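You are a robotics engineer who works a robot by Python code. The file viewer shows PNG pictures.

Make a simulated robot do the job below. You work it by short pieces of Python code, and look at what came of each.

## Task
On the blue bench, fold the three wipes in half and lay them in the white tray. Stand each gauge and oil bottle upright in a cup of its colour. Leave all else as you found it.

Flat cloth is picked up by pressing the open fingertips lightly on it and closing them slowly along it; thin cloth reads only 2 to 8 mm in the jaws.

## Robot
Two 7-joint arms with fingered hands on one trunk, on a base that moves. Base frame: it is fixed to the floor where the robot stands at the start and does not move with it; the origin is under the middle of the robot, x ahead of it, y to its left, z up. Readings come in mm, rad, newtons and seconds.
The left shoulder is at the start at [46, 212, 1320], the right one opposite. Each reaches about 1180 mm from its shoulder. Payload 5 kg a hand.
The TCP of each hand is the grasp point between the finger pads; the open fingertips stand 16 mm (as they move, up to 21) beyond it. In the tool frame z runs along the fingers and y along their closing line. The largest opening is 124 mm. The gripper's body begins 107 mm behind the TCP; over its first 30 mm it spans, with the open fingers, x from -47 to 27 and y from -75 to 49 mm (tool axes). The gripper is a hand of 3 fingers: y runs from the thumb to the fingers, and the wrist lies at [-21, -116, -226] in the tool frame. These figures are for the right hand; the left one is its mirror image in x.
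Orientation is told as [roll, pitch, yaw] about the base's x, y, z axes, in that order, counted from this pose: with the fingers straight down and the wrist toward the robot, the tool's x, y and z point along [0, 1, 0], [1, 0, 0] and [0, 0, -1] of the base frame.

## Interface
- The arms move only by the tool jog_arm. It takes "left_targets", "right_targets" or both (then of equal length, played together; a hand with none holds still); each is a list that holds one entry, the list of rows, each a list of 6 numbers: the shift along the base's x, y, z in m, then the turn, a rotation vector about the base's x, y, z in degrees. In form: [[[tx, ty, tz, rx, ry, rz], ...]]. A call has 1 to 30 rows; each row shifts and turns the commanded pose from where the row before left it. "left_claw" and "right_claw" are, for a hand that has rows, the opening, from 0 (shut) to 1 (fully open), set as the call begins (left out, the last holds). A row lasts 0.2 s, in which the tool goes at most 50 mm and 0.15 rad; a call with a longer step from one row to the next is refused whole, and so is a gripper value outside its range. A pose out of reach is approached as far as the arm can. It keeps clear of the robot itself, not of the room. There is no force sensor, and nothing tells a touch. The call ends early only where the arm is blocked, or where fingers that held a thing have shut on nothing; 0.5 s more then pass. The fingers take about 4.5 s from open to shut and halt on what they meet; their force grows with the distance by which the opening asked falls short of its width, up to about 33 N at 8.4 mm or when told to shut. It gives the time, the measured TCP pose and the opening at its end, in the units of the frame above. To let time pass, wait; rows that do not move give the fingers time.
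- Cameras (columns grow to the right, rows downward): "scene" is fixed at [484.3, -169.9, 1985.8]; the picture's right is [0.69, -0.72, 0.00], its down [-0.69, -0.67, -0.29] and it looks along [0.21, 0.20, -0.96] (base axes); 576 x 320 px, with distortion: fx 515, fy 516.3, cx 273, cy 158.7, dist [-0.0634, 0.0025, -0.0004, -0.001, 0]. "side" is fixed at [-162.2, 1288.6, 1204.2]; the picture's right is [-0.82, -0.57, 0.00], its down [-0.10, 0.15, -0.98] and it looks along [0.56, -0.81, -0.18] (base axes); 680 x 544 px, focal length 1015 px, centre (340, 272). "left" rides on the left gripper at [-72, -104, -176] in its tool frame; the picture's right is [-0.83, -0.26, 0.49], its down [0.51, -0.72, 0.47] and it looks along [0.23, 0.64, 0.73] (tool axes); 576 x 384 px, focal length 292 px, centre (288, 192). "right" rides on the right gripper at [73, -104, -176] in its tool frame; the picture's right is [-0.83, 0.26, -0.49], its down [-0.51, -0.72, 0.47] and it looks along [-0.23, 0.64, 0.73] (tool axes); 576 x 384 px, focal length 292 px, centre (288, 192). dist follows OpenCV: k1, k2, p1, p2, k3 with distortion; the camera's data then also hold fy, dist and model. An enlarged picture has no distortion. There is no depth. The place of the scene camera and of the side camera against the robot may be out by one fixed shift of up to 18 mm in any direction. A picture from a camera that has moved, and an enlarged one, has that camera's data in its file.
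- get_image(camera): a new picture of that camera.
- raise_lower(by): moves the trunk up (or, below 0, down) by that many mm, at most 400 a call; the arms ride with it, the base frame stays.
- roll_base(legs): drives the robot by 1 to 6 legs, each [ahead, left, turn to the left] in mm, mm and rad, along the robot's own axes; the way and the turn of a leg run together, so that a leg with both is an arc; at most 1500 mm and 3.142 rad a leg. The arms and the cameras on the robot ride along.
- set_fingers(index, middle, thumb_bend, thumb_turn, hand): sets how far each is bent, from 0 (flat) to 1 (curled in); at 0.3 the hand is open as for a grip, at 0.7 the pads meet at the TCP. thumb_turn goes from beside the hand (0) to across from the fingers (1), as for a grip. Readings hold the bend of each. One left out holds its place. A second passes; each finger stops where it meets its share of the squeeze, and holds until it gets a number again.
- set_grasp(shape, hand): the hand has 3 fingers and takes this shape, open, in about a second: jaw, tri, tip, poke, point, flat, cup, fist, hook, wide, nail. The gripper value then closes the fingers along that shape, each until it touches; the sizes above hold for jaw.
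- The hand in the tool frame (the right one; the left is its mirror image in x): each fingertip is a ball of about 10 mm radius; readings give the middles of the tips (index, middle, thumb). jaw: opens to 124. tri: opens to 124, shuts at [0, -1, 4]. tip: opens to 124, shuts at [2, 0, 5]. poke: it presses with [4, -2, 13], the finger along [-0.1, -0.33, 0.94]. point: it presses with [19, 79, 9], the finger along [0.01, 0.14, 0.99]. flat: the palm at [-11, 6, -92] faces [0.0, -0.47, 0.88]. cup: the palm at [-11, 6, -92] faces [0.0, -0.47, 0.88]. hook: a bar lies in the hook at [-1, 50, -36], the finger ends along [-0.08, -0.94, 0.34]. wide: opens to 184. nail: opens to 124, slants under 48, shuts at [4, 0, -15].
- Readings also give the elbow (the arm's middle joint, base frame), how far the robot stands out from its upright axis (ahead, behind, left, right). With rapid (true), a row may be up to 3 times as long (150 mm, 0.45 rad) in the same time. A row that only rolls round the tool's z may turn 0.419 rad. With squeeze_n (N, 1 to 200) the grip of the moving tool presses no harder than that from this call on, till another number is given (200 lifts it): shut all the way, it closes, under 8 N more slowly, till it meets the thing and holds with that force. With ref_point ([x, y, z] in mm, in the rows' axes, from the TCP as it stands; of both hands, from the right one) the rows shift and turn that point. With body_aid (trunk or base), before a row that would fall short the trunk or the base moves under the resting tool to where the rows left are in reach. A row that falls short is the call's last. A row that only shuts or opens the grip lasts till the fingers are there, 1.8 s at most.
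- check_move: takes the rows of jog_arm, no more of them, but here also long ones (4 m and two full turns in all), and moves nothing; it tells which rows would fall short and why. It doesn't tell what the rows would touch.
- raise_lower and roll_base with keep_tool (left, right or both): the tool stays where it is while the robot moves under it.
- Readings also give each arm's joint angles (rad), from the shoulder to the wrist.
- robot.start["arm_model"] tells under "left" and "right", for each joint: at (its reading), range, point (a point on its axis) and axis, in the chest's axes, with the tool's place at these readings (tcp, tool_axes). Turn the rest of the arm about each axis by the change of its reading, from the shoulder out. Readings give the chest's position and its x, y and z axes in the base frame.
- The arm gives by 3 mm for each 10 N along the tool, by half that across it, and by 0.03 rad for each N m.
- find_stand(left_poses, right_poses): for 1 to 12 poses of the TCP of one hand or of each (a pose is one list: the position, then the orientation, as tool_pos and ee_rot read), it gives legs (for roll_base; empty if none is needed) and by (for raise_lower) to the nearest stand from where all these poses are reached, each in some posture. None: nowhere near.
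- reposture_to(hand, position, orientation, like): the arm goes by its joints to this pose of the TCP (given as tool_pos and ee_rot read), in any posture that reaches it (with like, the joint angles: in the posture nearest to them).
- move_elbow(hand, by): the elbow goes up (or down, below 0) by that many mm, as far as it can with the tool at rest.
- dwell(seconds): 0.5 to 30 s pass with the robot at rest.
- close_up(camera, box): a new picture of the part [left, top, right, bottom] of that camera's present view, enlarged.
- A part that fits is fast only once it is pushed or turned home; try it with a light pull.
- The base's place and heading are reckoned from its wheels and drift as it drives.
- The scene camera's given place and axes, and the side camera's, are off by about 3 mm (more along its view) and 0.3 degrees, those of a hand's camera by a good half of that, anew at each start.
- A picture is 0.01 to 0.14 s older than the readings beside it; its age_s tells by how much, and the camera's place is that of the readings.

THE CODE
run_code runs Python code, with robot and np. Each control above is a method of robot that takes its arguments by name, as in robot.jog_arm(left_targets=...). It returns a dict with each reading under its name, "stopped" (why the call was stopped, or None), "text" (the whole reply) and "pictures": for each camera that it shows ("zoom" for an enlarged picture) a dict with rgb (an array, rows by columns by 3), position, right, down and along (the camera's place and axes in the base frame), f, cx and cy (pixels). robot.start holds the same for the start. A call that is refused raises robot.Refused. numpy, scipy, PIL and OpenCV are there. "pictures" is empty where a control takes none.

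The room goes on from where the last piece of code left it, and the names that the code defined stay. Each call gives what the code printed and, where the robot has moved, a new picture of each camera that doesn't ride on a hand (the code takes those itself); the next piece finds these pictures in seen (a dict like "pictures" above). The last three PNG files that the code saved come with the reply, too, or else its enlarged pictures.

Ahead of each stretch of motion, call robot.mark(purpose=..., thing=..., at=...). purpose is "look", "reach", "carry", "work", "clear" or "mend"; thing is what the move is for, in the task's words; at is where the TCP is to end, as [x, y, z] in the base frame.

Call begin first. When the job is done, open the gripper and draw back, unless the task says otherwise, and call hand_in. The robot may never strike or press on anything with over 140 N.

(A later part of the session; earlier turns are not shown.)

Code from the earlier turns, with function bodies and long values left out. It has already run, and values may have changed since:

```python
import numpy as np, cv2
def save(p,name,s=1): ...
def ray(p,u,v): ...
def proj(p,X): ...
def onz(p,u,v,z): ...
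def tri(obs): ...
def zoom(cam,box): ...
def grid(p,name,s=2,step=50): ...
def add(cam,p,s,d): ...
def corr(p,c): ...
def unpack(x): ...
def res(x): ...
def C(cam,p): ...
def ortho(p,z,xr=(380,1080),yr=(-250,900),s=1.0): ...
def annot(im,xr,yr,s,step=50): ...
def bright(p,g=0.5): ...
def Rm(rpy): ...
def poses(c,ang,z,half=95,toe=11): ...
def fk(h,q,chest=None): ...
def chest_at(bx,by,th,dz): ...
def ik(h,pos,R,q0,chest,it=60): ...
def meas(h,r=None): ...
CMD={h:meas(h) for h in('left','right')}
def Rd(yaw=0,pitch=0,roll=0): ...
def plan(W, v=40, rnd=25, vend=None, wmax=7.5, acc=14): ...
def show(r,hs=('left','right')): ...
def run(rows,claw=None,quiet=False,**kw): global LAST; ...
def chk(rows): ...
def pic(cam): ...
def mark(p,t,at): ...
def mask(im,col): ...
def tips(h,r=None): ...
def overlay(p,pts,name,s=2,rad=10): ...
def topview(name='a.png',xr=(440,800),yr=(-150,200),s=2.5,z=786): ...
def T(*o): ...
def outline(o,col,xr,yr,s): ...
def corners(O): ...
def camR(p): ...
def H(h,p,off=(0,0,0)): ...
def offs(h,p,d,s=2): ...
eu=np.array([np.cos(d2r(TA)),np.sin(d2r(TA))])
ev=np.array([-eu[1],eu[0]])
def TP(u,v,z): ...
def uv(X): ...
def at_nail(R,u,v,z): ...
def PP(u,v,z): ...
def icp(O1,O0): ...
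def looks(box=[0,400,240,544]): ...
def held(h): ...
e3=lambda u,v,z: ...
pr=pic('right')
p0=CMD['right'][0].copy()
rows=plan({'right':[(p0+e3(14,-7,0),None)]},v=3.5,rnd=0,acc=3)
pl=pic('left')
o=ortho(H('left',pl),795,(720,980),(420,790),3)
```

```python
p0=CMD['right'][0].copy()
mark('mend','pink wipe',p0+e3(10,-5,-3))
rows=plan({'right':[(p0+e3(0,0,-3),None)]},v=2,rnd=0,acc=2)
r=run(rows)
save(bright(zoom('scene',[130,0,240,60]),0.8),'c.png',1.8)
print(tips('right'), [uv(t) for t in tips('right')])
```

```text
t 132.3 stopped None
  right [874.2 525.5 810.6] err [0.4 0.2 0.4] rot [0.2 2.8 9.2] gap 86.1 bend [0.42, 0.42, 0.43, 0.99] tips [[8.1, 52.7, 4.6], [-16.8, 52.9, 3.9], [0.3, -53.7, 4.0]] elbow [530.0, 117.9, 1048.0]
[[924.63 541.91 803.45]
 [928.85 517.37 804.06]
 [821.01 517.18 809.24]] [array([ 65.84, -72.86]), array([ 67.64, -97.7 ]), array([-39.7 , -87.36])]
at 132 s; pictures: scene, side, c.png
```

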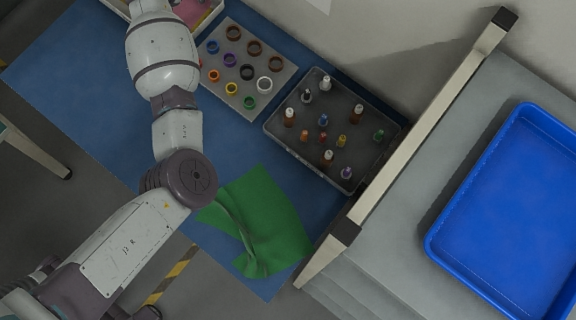

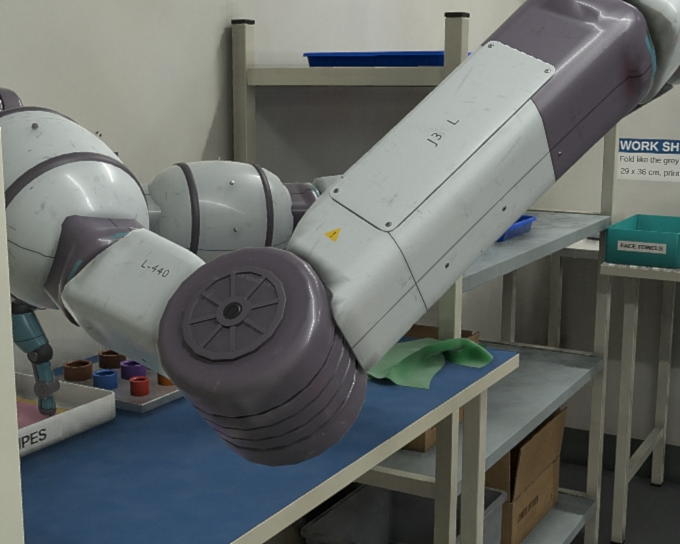

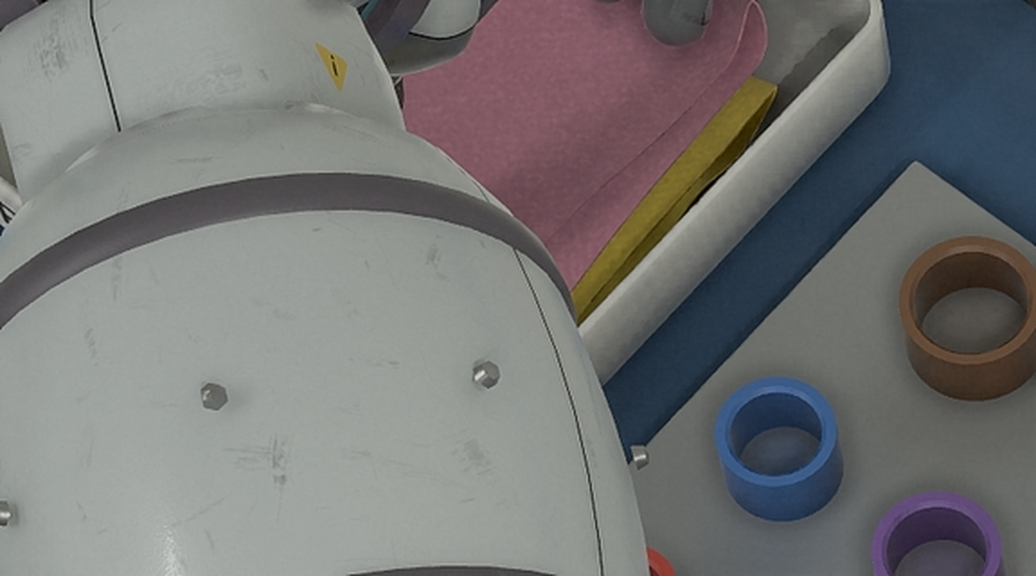

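```python
p0=CMD['right'][0].copy()
rows=plan({'right':[(p0+e3(1,0,-0.8),None),(p0+e3(10.5,-4,-0.8),None)]},v=3,rnd=0,acc=3)
r=run(rows)
pl=pic('left')
save(bright(zoom('scene',[130,0,240,60]),0.8),'c.png',1.8)
o=ortho(H('left',pl),795,(720,980),(420,790),3)
save(annot(bright(o,0.8),(720,980),(420,790),3,25),'b.png')
```

```text
t 133.5 stopped None
  right [884.6 523.9 809.9] err [-0.1  1.5  0.5] rot [0.1 2.6 9.2] gap 86.7 bend [0.42, 0.42, 0.42, 0.99] tips [[8.1, 52.7, 4.6], [-14.6, 52.7, 4.8], [-0.3, -54.7, 3.9]] elbow [531.9, 122.0, 1052.0]
at 134 s; pictures: scene, side, c.png, b.png
```

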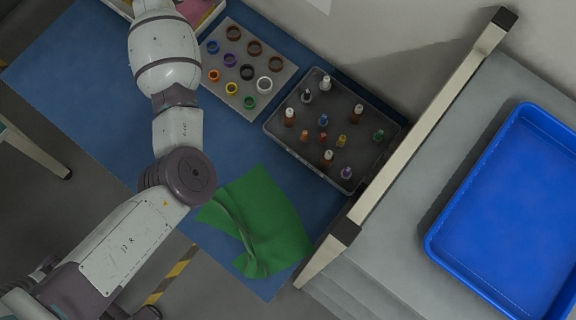

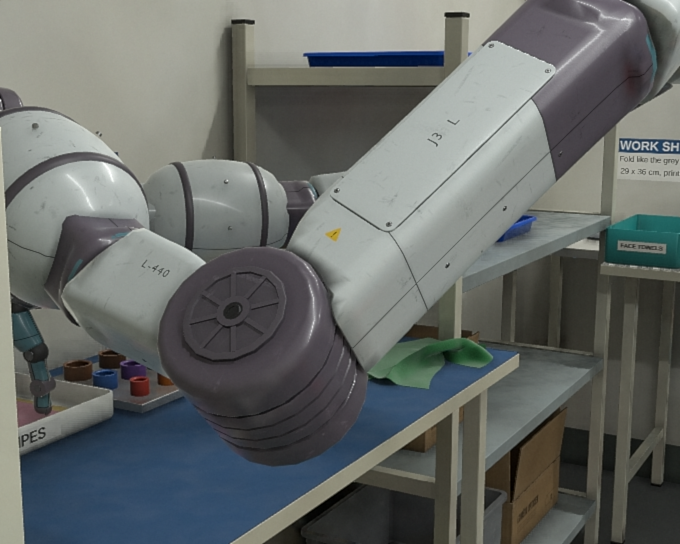

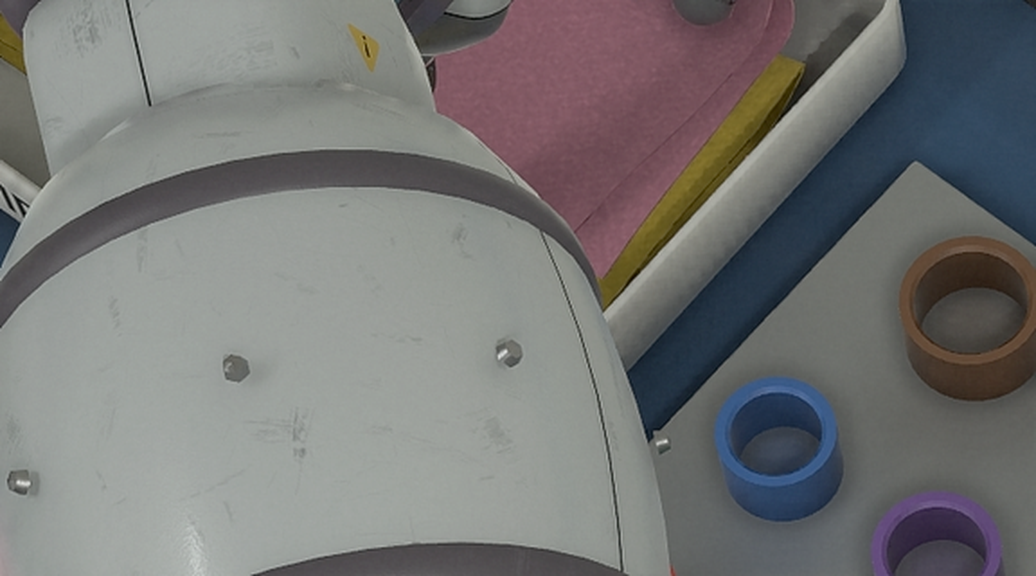

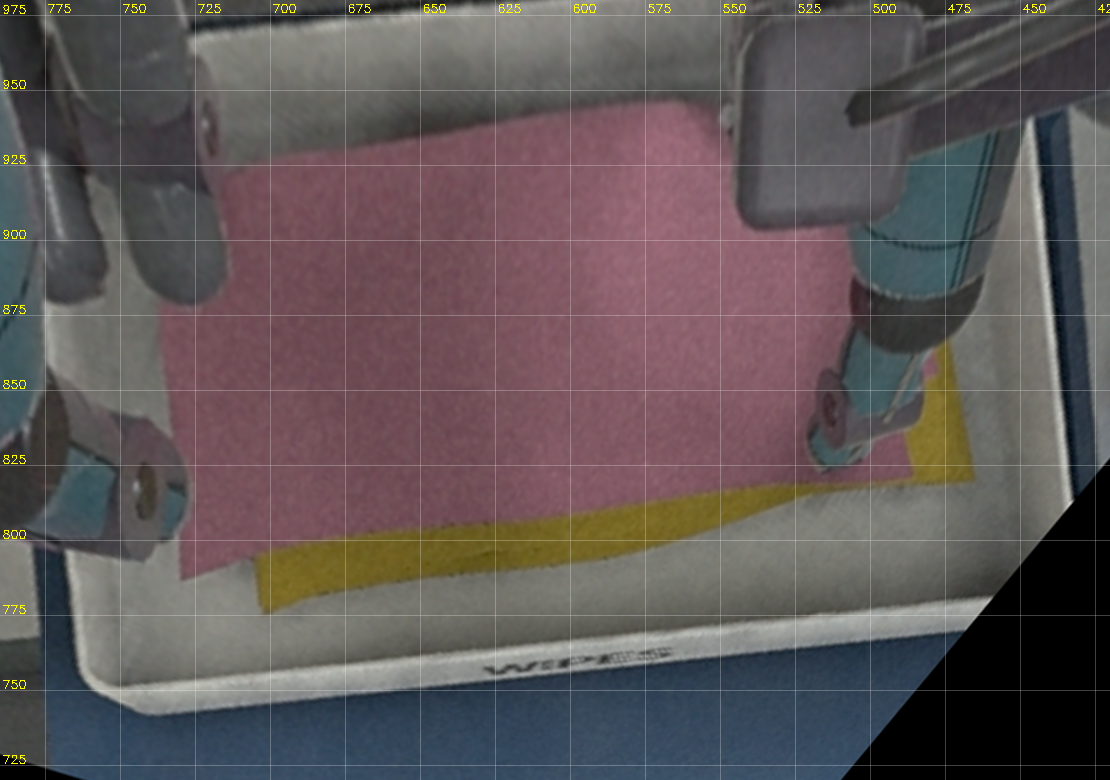

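```python
p0=CMD['right'][0].copy()
mark('mend','pink wipe',p0+e3(-14,2,0))
rows=plan({'right':[(p0+e3(-14,2,0),None)]},v=3.5,rnd=0,acc=3)
r=run(rows)
pl=pic('left')
zs=zoom('scene',[130,0,240,60]); save(bright(zs,0.8),'c.png',1.8)
zl=zoom('left',[380,90,576,230]); save(bright(zl,0.8),'a.png',1.8)
o=ortho(H('left',pl),795,(720,980),(420,790),3)
save(annot(bright(o,0.8),(720,980),(420,790),3,25),'b.png')
```

```text
t 134.8 stopped None
  right [870.3 523.8 809.7] err [-0.3  0.8  0.3] rot [0.2 2.6 9.2] gap 87.0 bend [0.42, 0.42, 0.42, 0.99] tips [[8.1, 52.7, 4.6], [-15.5, 52.8, 4.0], [-0.3, -54.7, 3.9]] elbow [529.8, 113.0, 1047.0]
at 135 s; pictures: scene, side, c.png, a.png, b.png
```

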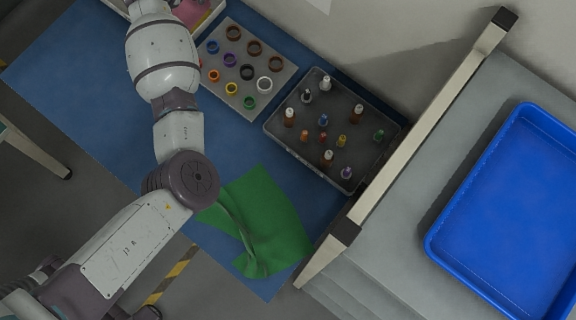

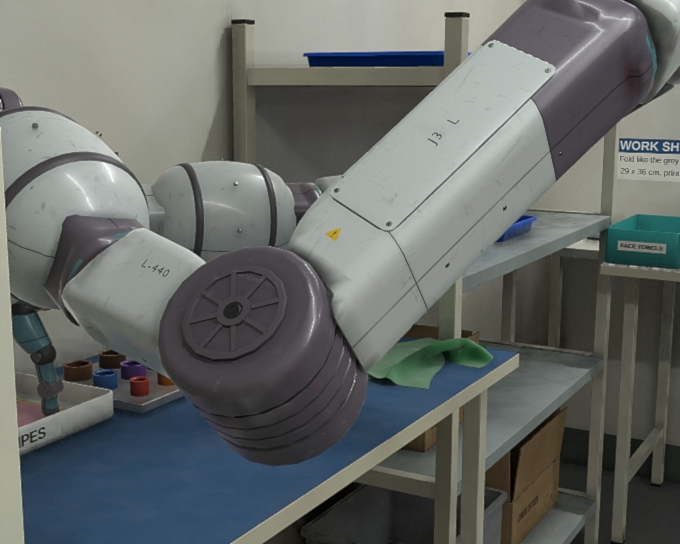

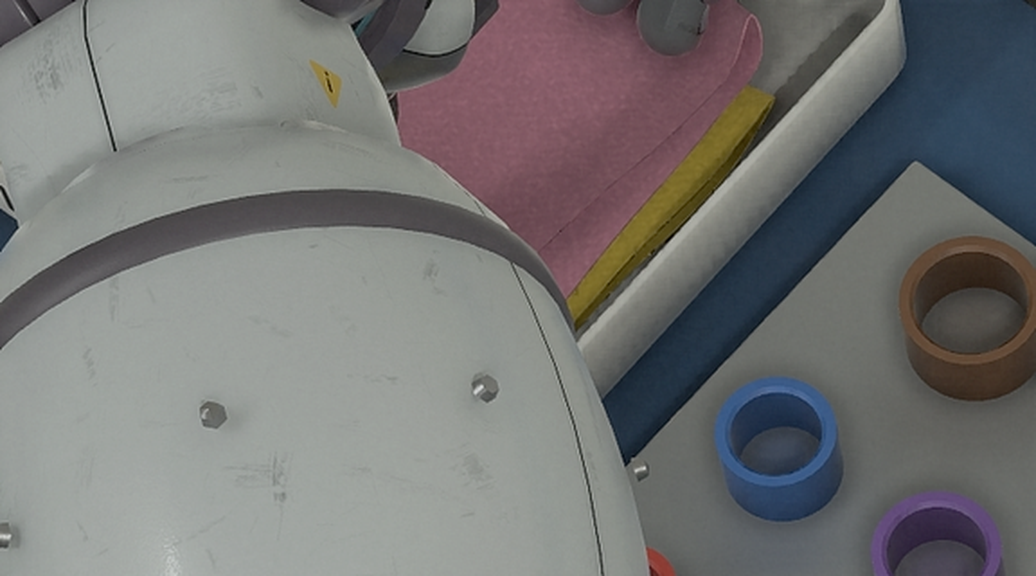

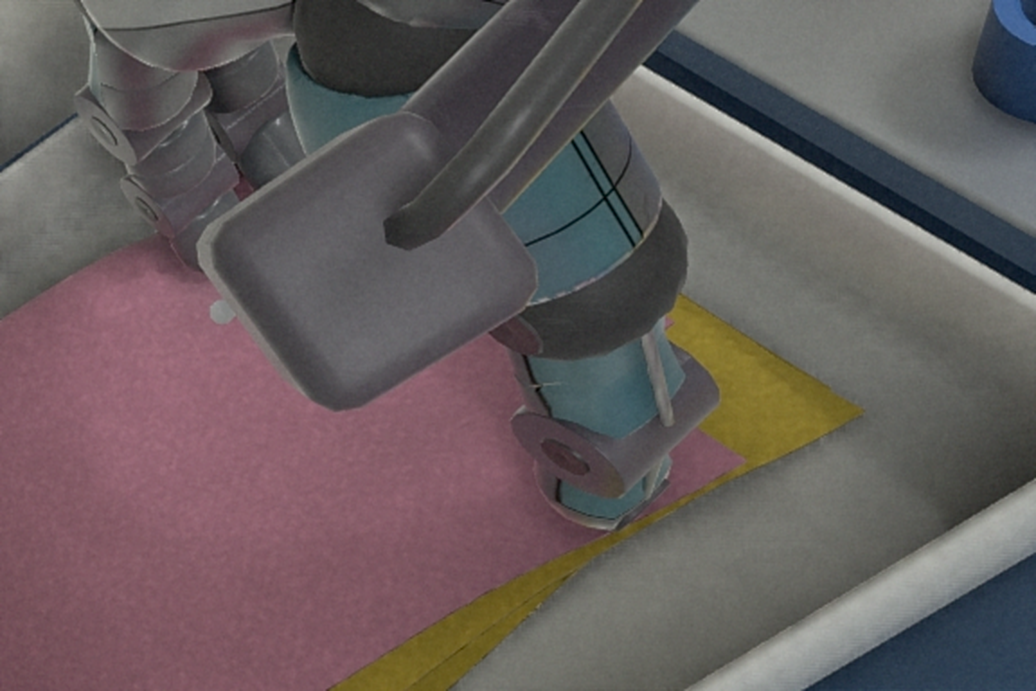

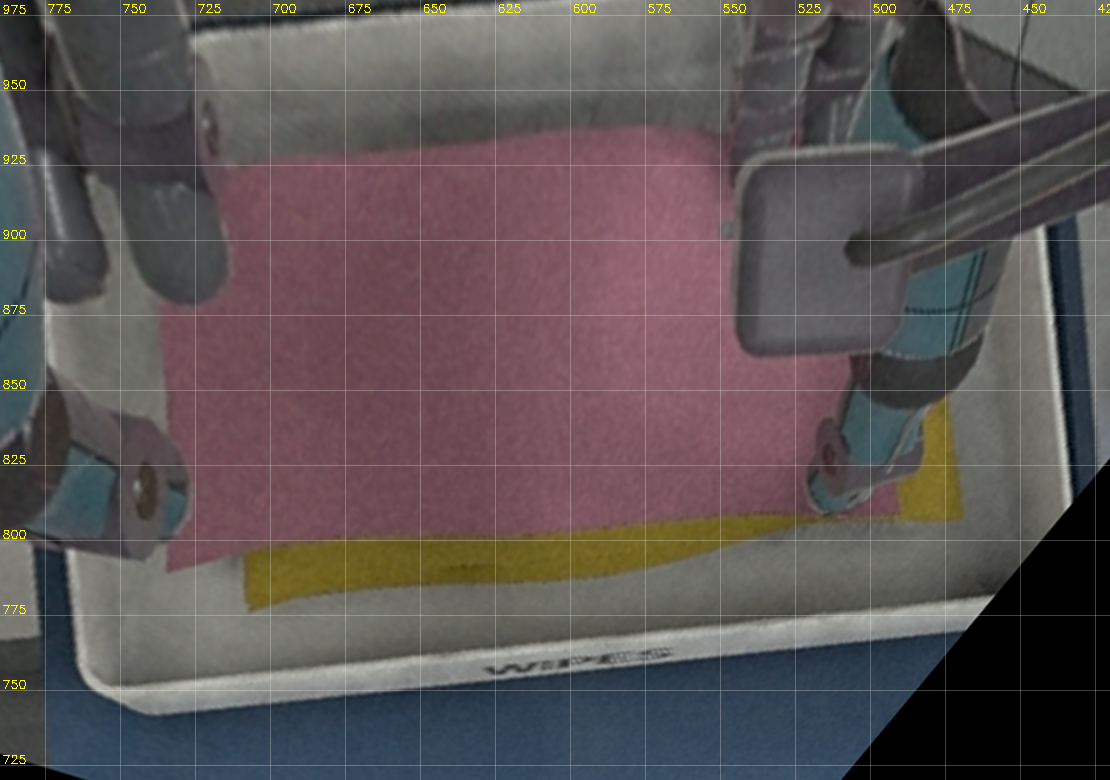

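```python
cs=C('scene',zs); hl=H('left',zl)
T_=tips('right'); print(T_)
print('ball px scene',proj(cs,T_)*1.8)
for n,q in dict(top1=(540,250),top2=(620,180),top3=(700,97),low1=(567,297),low2=(650,190),low3=(735,88),loop=(760,40),loop2=(745,14),yel=(775,97),yel2=(575,330)).items():
    X=onz(cs,q[0]/1.8,q[1]/1.8,793.5); print(n,X.round(1),uv(X).round(1))
for n,q in dict(topc=(745,461),lowc=(673,324),ycorner=(862,411),topedge=(700,431)).items():
    X=onz(hl,q[0]/1.8,q[1]/1.8,792.5); print('L',n,X.round(1),uv(X).round(1))
# tray rim from left cam
pl=pic('left'); o=ortho(H('left',pl),821,(720,980),(420,790),3); save(annot(bright(o,0.8),(720,980),(420,790),3,25),'b.png')
overlay(hl,T_,'a.png',1.8); overlay(cs,T_,'c.png',1.8)
```

```text
[[920.75 540.22 802.71]
 [924.66 516.94 803.21]
 [816.23 514.73 808.32]]
ball px scene [[602.12 -22.43]
 [668.62  17.41]
 [388.73 256.7 ]]
top1 [851.2 494.3 793.5] [ -11.9 -113.1]
top2 [882.2 494.3 793.5] [  19.  -116.1]
top3 [916.4 497.4 793.5] [  53.3 -116.4]
low1 [846.2 478.  793.5] [ -18.4 -128.8]
low2 [885.8 485.9 793.5] [  21.8 -124.8]
low3 [925.3 492.3 793.5] [  61.7 -122.3]
loop [941.1 498.4 793.5] [  78.  -117.7]
loop2 [944.1 507.7 793.5] [  81.8 -108.9]
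yel [931.2 482.  793.5] [  66.5 -133.1]
yel2 [840.6 468.8 793.5] [ -24.9 -137.4]
L topc [810.  489.1 792.5] [ -53.4 -114.2]
L lowc [843.9 478.9 792.5] [ -20.7 -127.7]
L ycorner [808.4 467.8 792.5] [ -57.1 -135.3]
L topedge [819.9 490.8 792.5] [ -43.4 -113.5]
at 135 s; pictures: b.png, a.png, c.png
```

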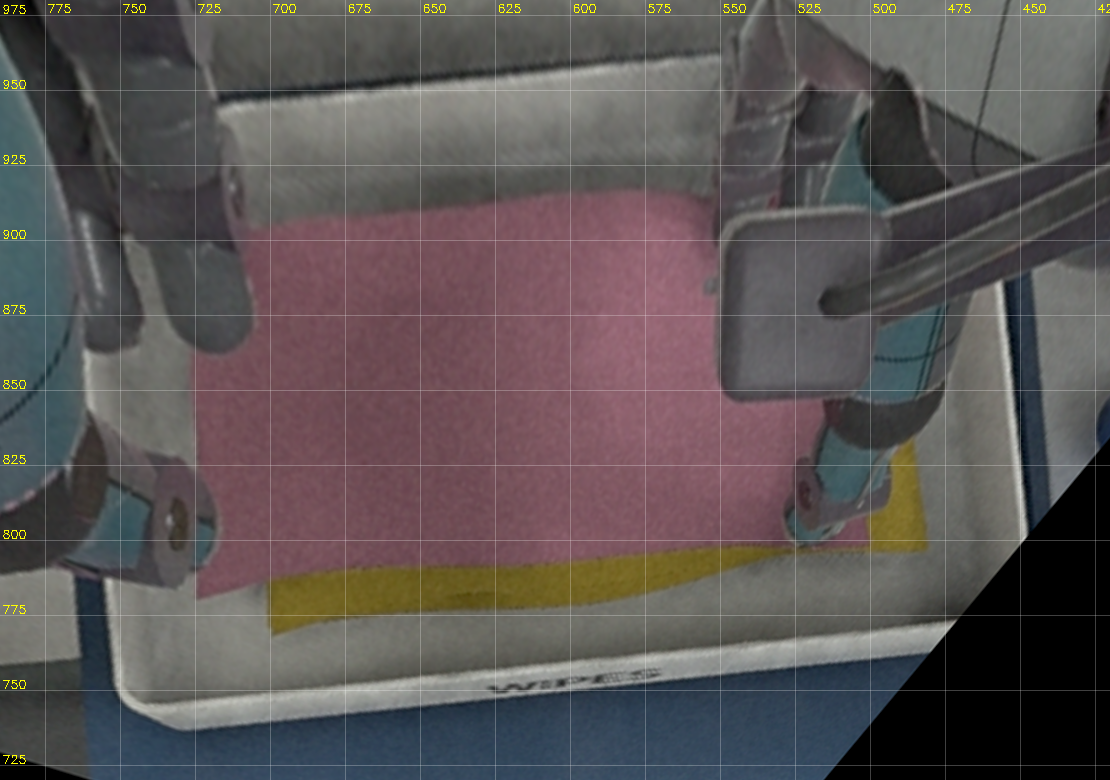

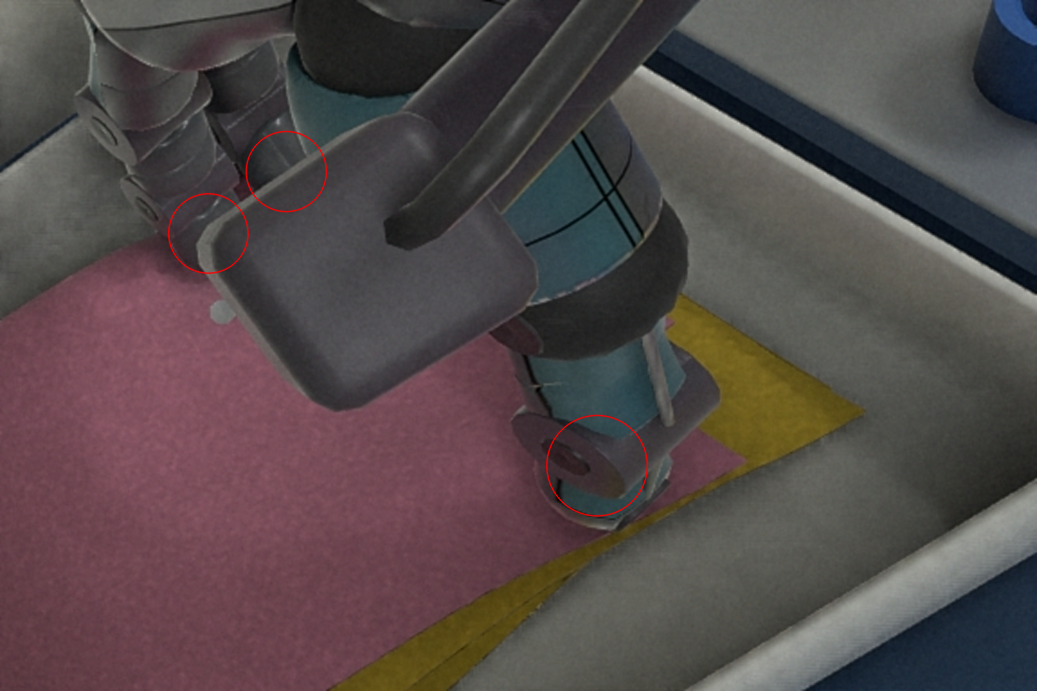

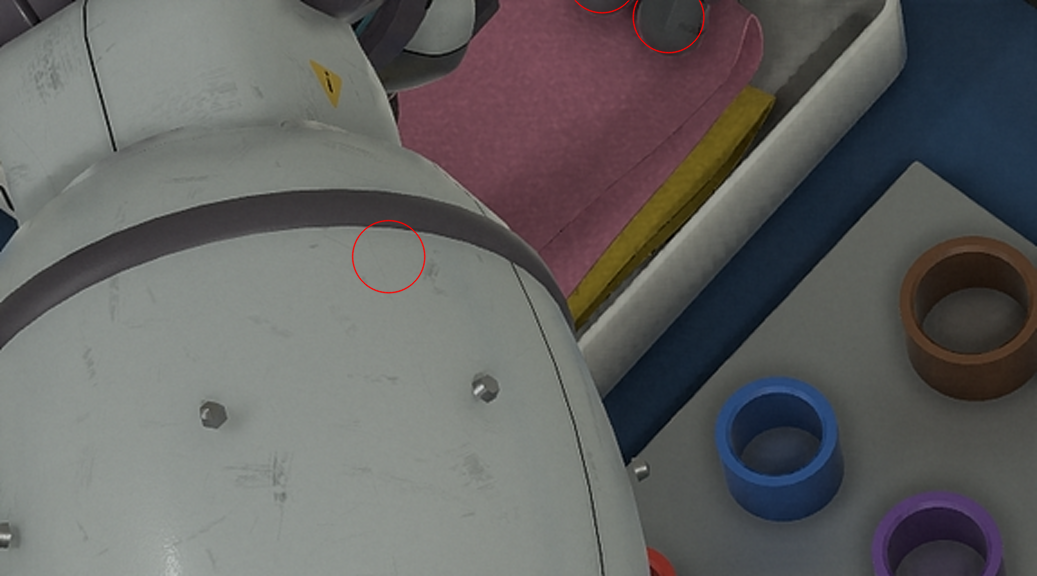

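```python
Rp=Rd(14,-0.7,-10)
th=np.array([-0.0,-17.0,4.7])
pt=np.r_[853,481.0,0]-Rp@th; pt[2]=808.3
print(pt,'index',pt+Rp@np.array([8.1,52.7,4.6]),'->',pt+Rp@np.array([8.5,70,4.0]),'mid',pt+Rp@np.array([-16,52.7,4.6]))
p0=CMD['right'][0].copy()
mark('mend','pink wipe',pt)
rows=plan({'right':[(p0+[0,0,12],None),(pt+[0,0,11],Rp)]},v=14,rnd=8,acc=7); chk(rows)
r=run(rows)
LAST=robot.set_fingers(hand='right',thumb_bend=0.655)
show(LAST,['right']); print(tips('right'))
zl=zoom('left',[380,90,576,230]); overlay(H('left',zl),tips('right'),'a.png',1.8)
zs=zoom('scene',[130,0,240,60]); overlay(C('scene',zs),tips('right'),'c.png',1.8)
save(bright(zoom('right',[120,100,420,384]),0.8),'b.png',2)
```

```text
[869.24 485.89 808.3 ] index [918.71 505.62 803.01] -> [935.36 510.29 803.74] mid [924.4  482.58 807.19]
5 rows: every row is in reach
right fingertips at the last pose, as now bent (base frame): [[919.0, 506.0, 814.0], [925.0, 483.0, 819.0], [816.0, 472.0, 815.0]]
t 136.3 stopped None
  right [869.3 486.2 819.4] err [0.1 0.3 0.1] rot [-10.1  -0.9  14.2] gap 87.2 bend [0.42, 0.42, 0.42, 0.99] tips [[8.1, 52.7, 4.6], [-16.2, 52.9, 5.1], [-0.3, -54.7, 3.9]] elbow [536.9, 86.0, 1049.9]
t 137.3 stopped None
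  right [869.4 486.3 819.6] err [0.2 0.4 0.3] rot [-9.8 -0.9 14. ] gap 57.4 bend [0.42, 0.42, 0.66, 0.99] tips [[8.1, 52.7, 4.6], [-16.2, 52.9, 5.1], [4.0, -18.1, 4.5]] elbow [535.9, 85.9, 1049.1]
[[918.89 506.04 814.53]
 [924.83 482.75 818.18]
 [851.15 485.03 814.2 ]]
at 137 s; pictures: scene, side, a.png, c.png, b.png
```

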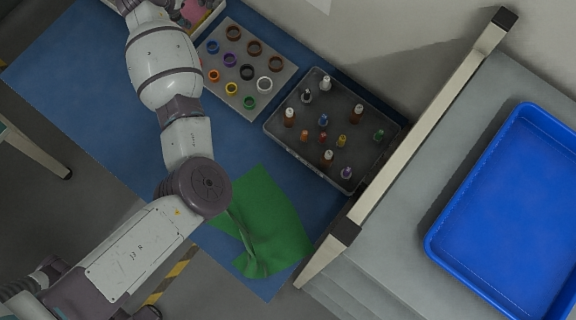

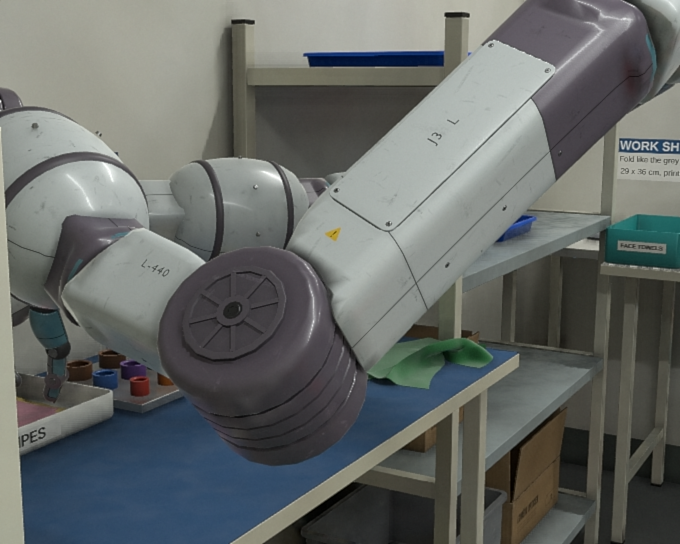

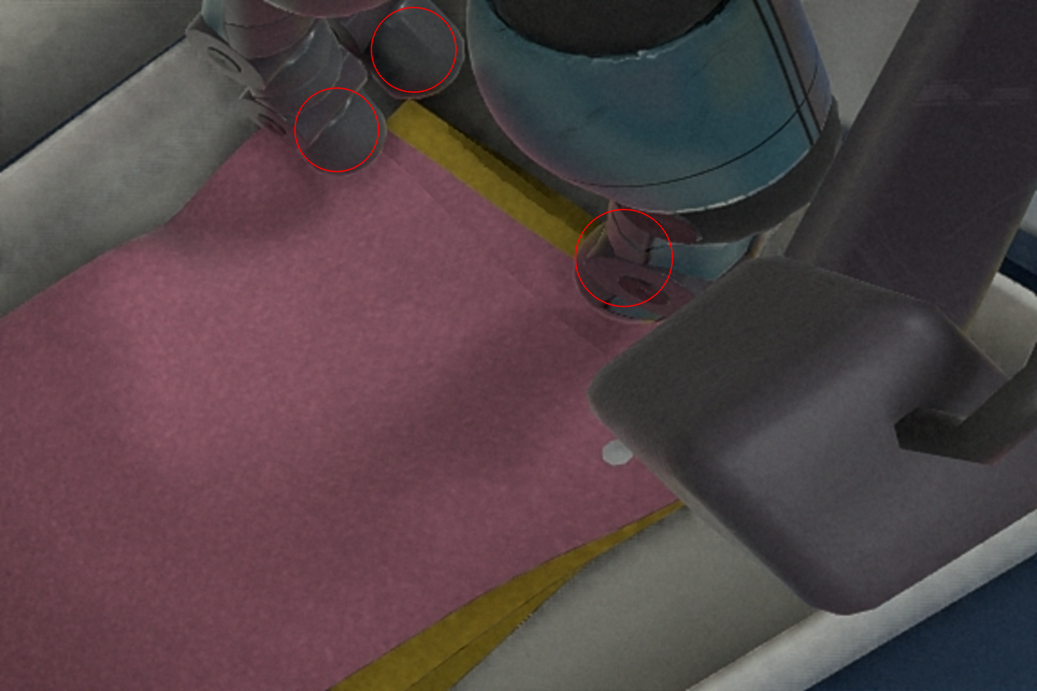

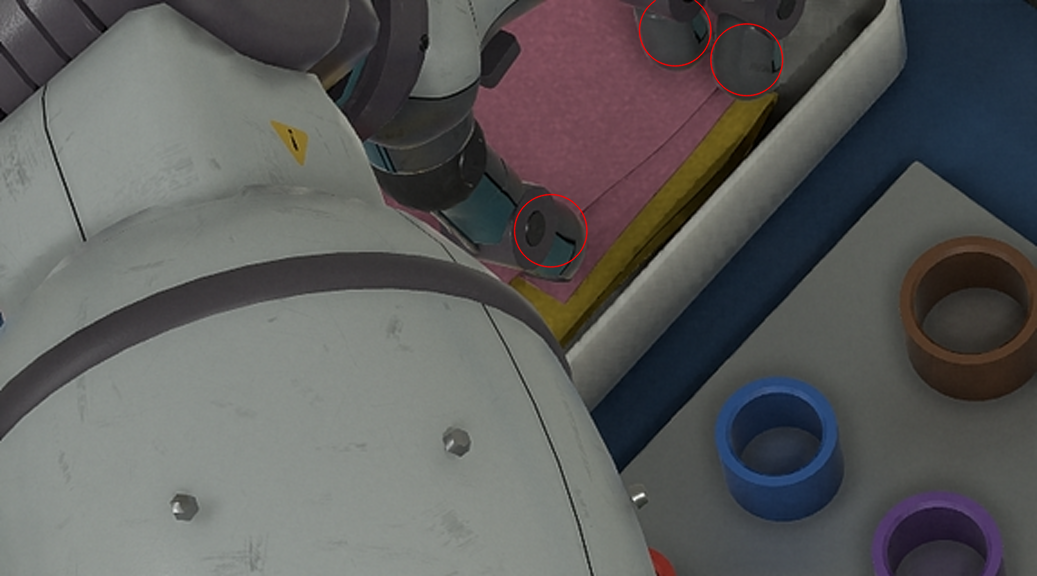

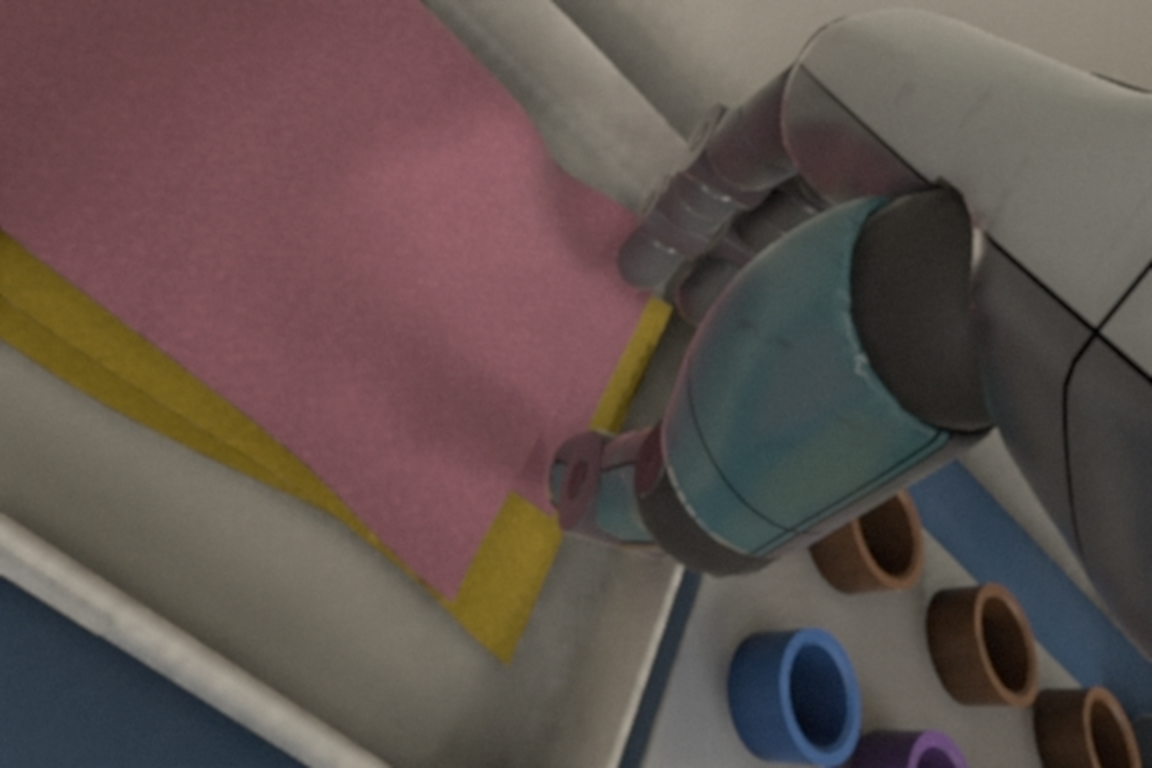

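```python
Rp=Rd(16,-0.7,-10)
th=np.array(LAST['right_fingertips'][2])
pt=np.r_[854,482.0,0]-Rp@th; pt[2]=808.2
rows=plan({'right':[(pt+[0,0,5],Rp),(pt,None)]},v=4,rnd=2,acc=4)
r=run(rows); print(tips('right'))
zl=zoom('left',[380,90,576,230]); overlay(H('left',zl),tips('right'),'a.png',1.8)
zs=zoom('scene',[130,0,240,60]); overlay(C('scene',zs),tips('right'),'c.png',1.8)
save(bright(zoom('right',[150,150,380,340]),0.8),'b.png',2)
```

```text
t 138.4 stopped None
  right [872.1 484.6 808.7] err [-0.1  0.7  0.5] rot [-9.9 -0.8 16. ] gap 57.3 bend [0.42, 0.42, 0.66, 1.0] tips [[8.1, 52.7, 4.6], [-16.2, 52.9, 5.1], [4.0, -18.1, 4.5]] elbow [535.0, 82.9, 1047.0]
[[920.86 506.04 803.51]
 [927.62 482.99 807.21]
 [853.9  482.68 803.33]]
at 138 s; pictures: scene, side, a.png, c.png, b.png
```

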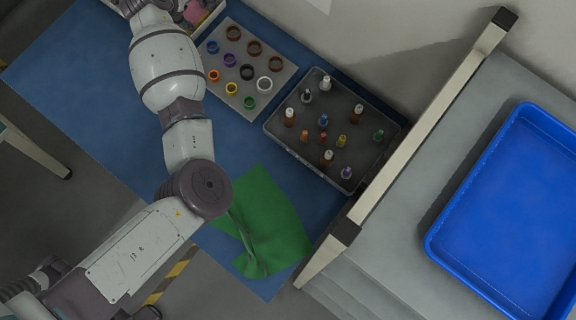

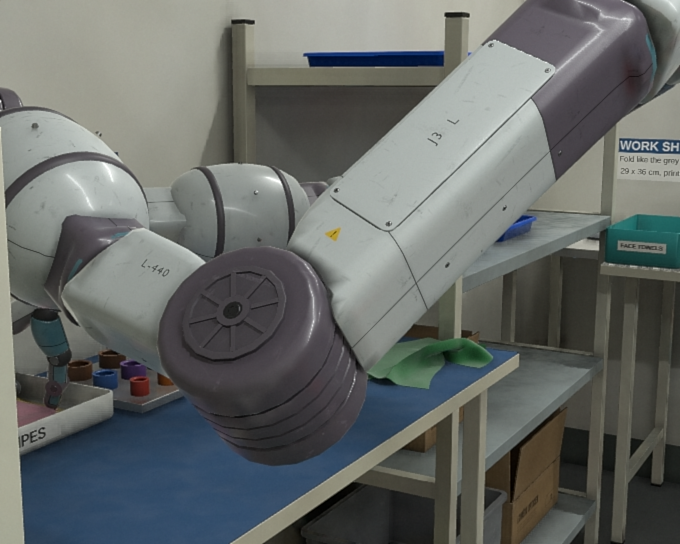

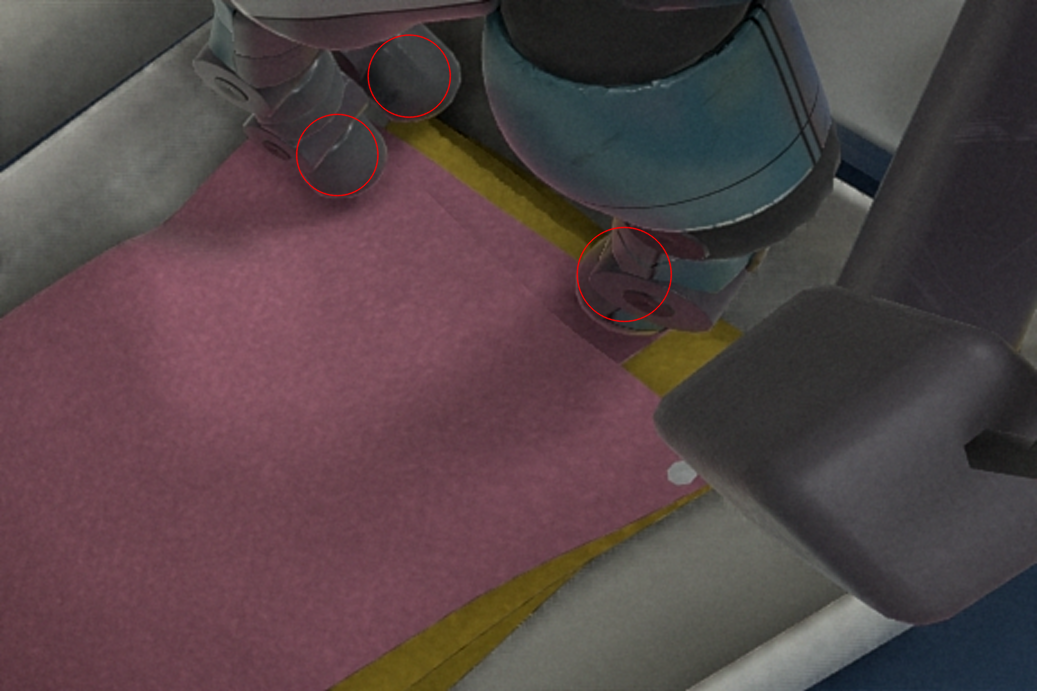

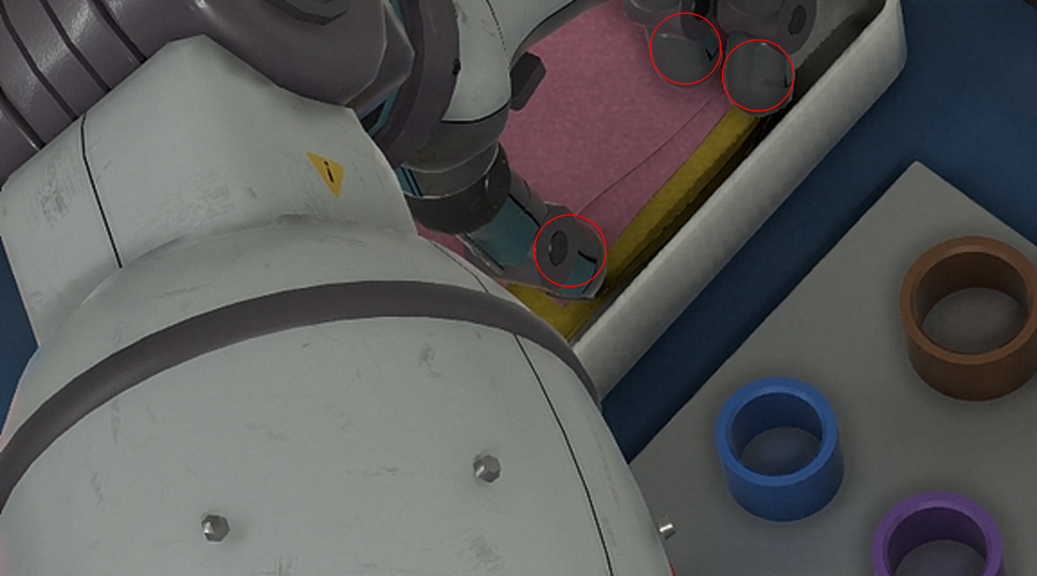

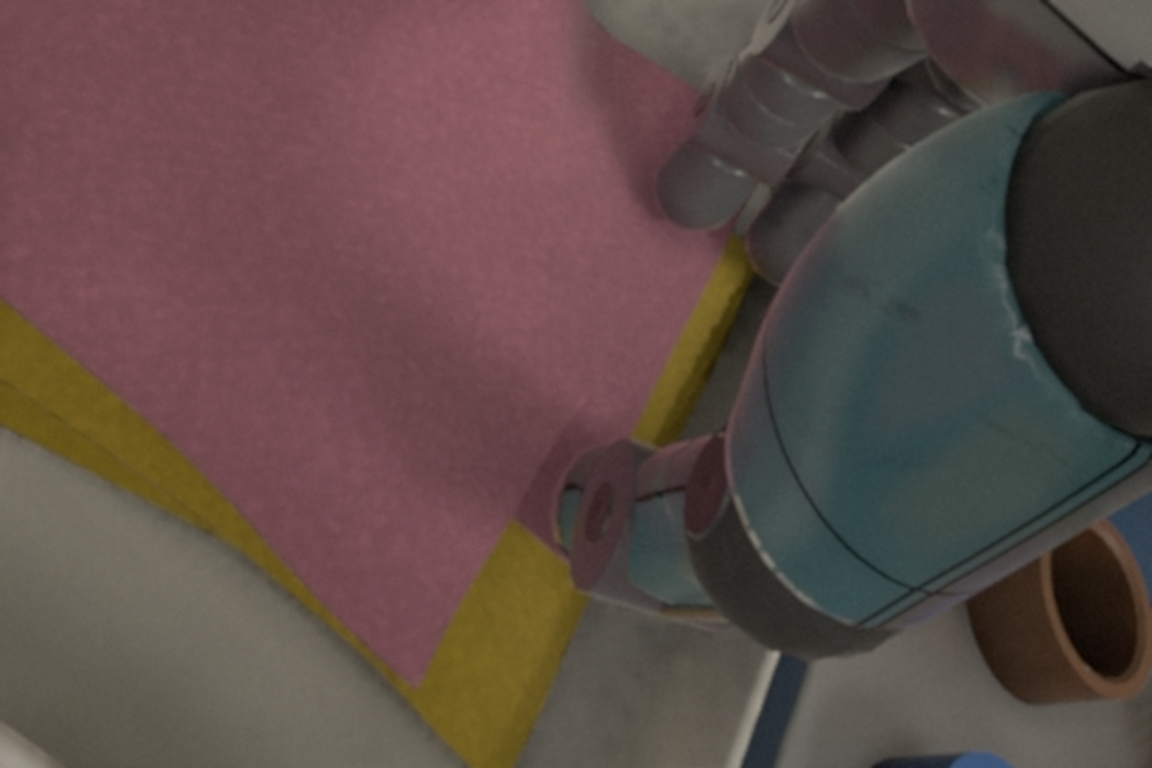

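```python
p0=CMD['right'][0].copy()
r=run(plan({'right':[(p0+[0,0,-0.8],Rd(16,-1.1,-10))]},v=2,rnd=0,acc=2))
LAST=robot.set_fingers(hand='right',index=0.34); show(LAST,['right']); print(tips('right'))
zl=zoom('left',[380,90,576,230]); overlay(H('left',zl),tips('right'),'a.png',1.8)
zs=zoom('scene',[130,0,240,60]); overlay(C('scene',zs),tips('right'),'c.png',1.8)
save(bright(zoom('right',[150,150,380,340]),0.8),'b.png',2)
```

```text
t 138.7 stopped None
  right [872.1 484.6 808.6] err [-0.1  0.7  1.2] rot [-9.9 -0.8 16. ] gap 57.1 bend [0.42, 0.42, 0.66, 1.0] tips [[8.1, 52.7, 4.6], [-16.2, 52.9, 5.1], [4.0, -18.1, 4.5]] elbow [535.0, 82.9, 1047.0]
t 139.6 stopped None
  right [871.8 484.6 808.4] err [-0.4  0.7  1. ] rot [-9.8 -0.8 16. ] gap 69.1 bend [0.34, 0.42, 0.66, 1.0] tips [[8.1, 64.2, 4.9], [-16.2, 52.9, 5.1], [4.0, -18.1, 4.5]] elbow [535.0, 82.9, 1047.0]
[[931.63 509.17 803.09]
 [927.32 482.99 806.87]
 [853.6  482.69 803.03]]
at 140 s; pictures: scene, side, a.png, c.png, b.png
```

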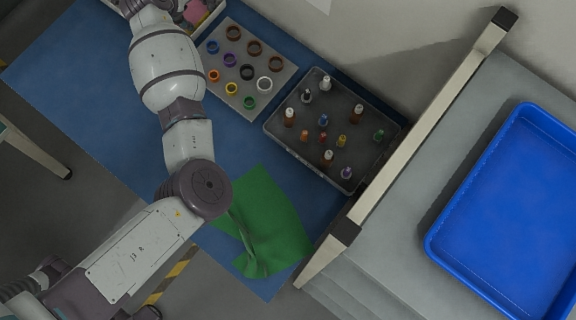

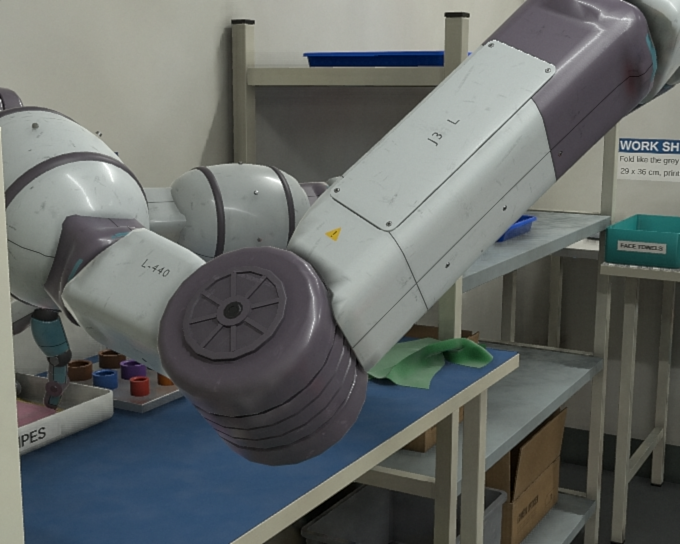

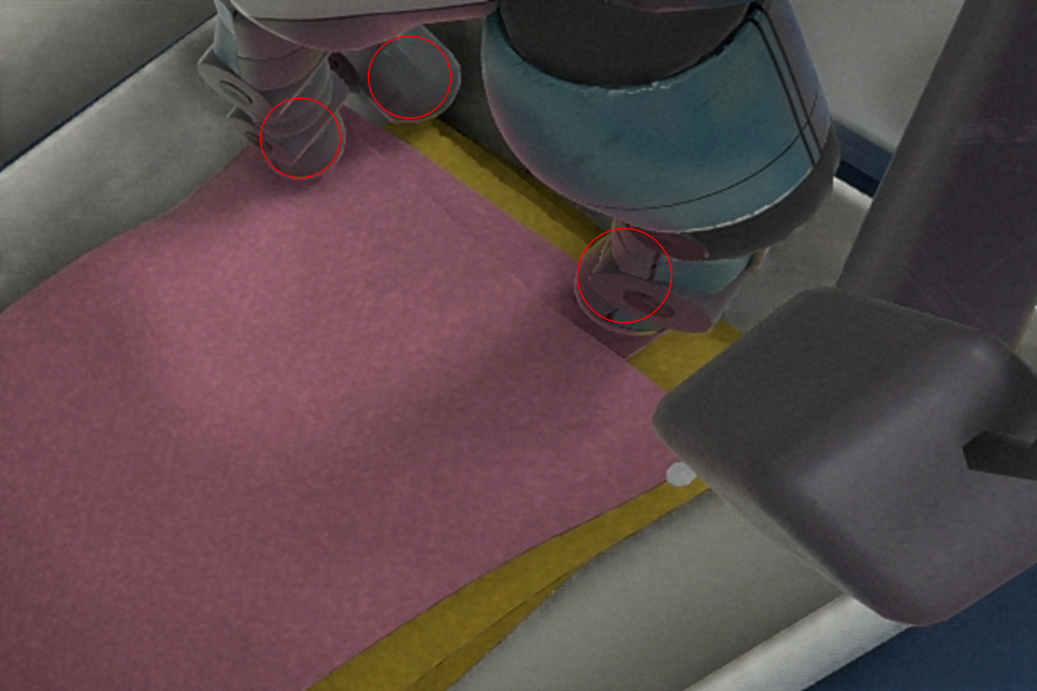

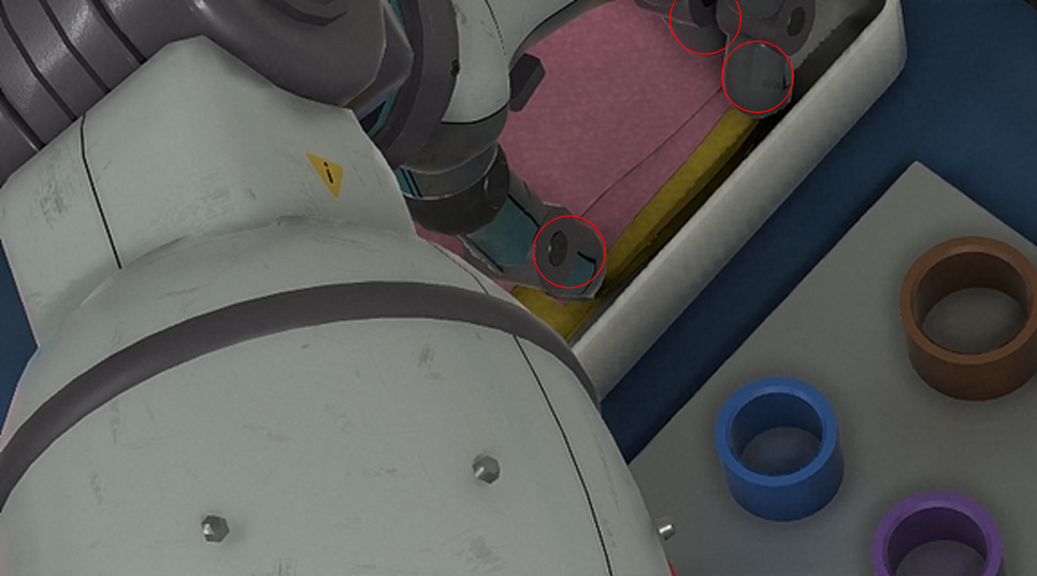

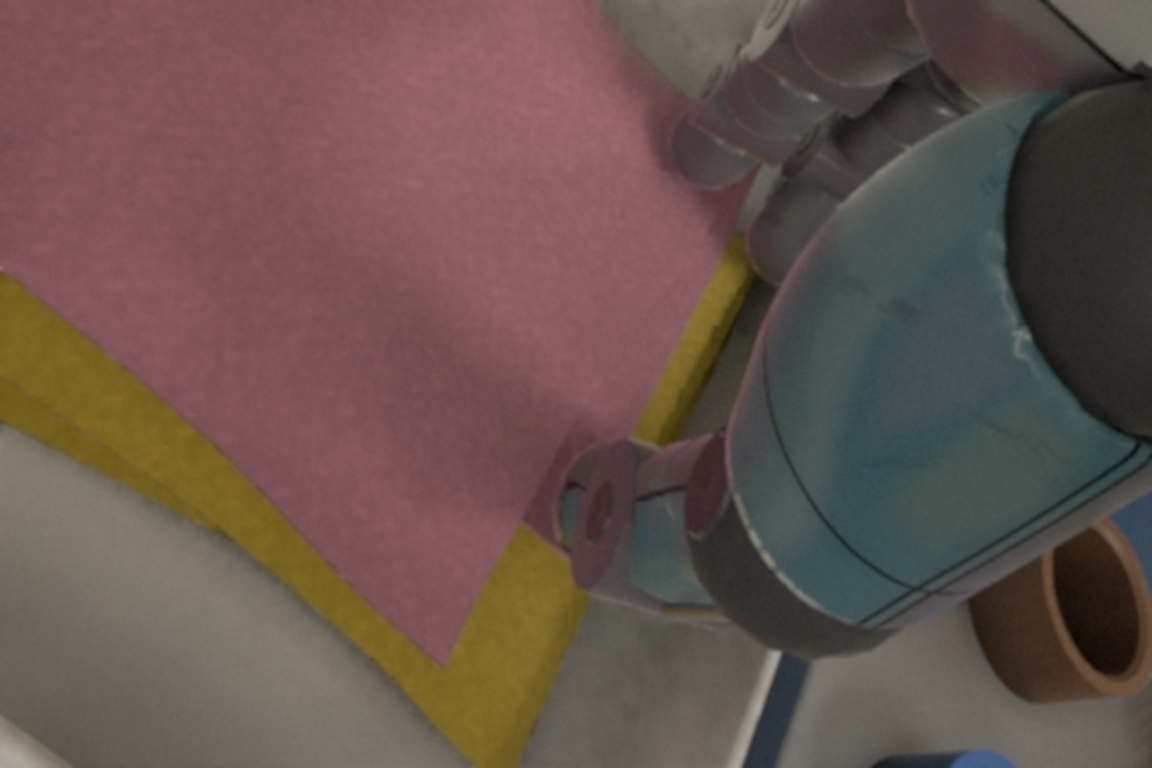

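```python
p0=CMD['right'][0].copy()
r=run(plan({'right':[(p0+[0,0,-0.3],Rd(15,-0.3,-10))]},v=2,rnd=0,acc=2))
LAST=robot.set_fingers(hand='right',index=0.265); show(LAST,['right']); print(tips('right'))
zl=zoom('left',[380,90,576,230]); overlay(H('left',zl),tips('right'),'a.png',1.8)
zs=zoom('scene',[130,0,240,60]); overlay(C('scene',zs),tips('right'),'c.png',1.8)
zr=zoom('right',[150,150,380,340]); save(bright(zr,0.8),'b.png',2)
```

```text
t 140.3 stopped None
  right [872.2 484.8 808.2] err [-0.   0.9  1.1] rot [-10.1  -0.2  14.9] gap 69.6 bend [0.34, 0.42, 0.66, 1.0] tips [[8.1, 64.2, 4.9], [-16.2, 52.9, 5.1], [4.0, -18.1, 4.5]] elbow [535.0, 87.9, 1048.0]
t 141.2 stopped None
  right [872.1 484.6 808.2] err [-0.1  0.7  1.1] rot [-10.1  -0.2  14.9] gap 80.6 bend [0.27, 0.42, 0.66, 1.0] tips [[8.9, 76.0, 1.4], [-16.2, 52.9, 5.1], [4.0, -18.1, 4.5]] elbow [535.0, 87.9, 1048.0]
[[943.37 512.37 805.57]
 [927.56 481.93 806.23]
 [853.82 483.   803.  ]]
at 141 s; pictures: scene, side, a.png, c.png, b.png
```

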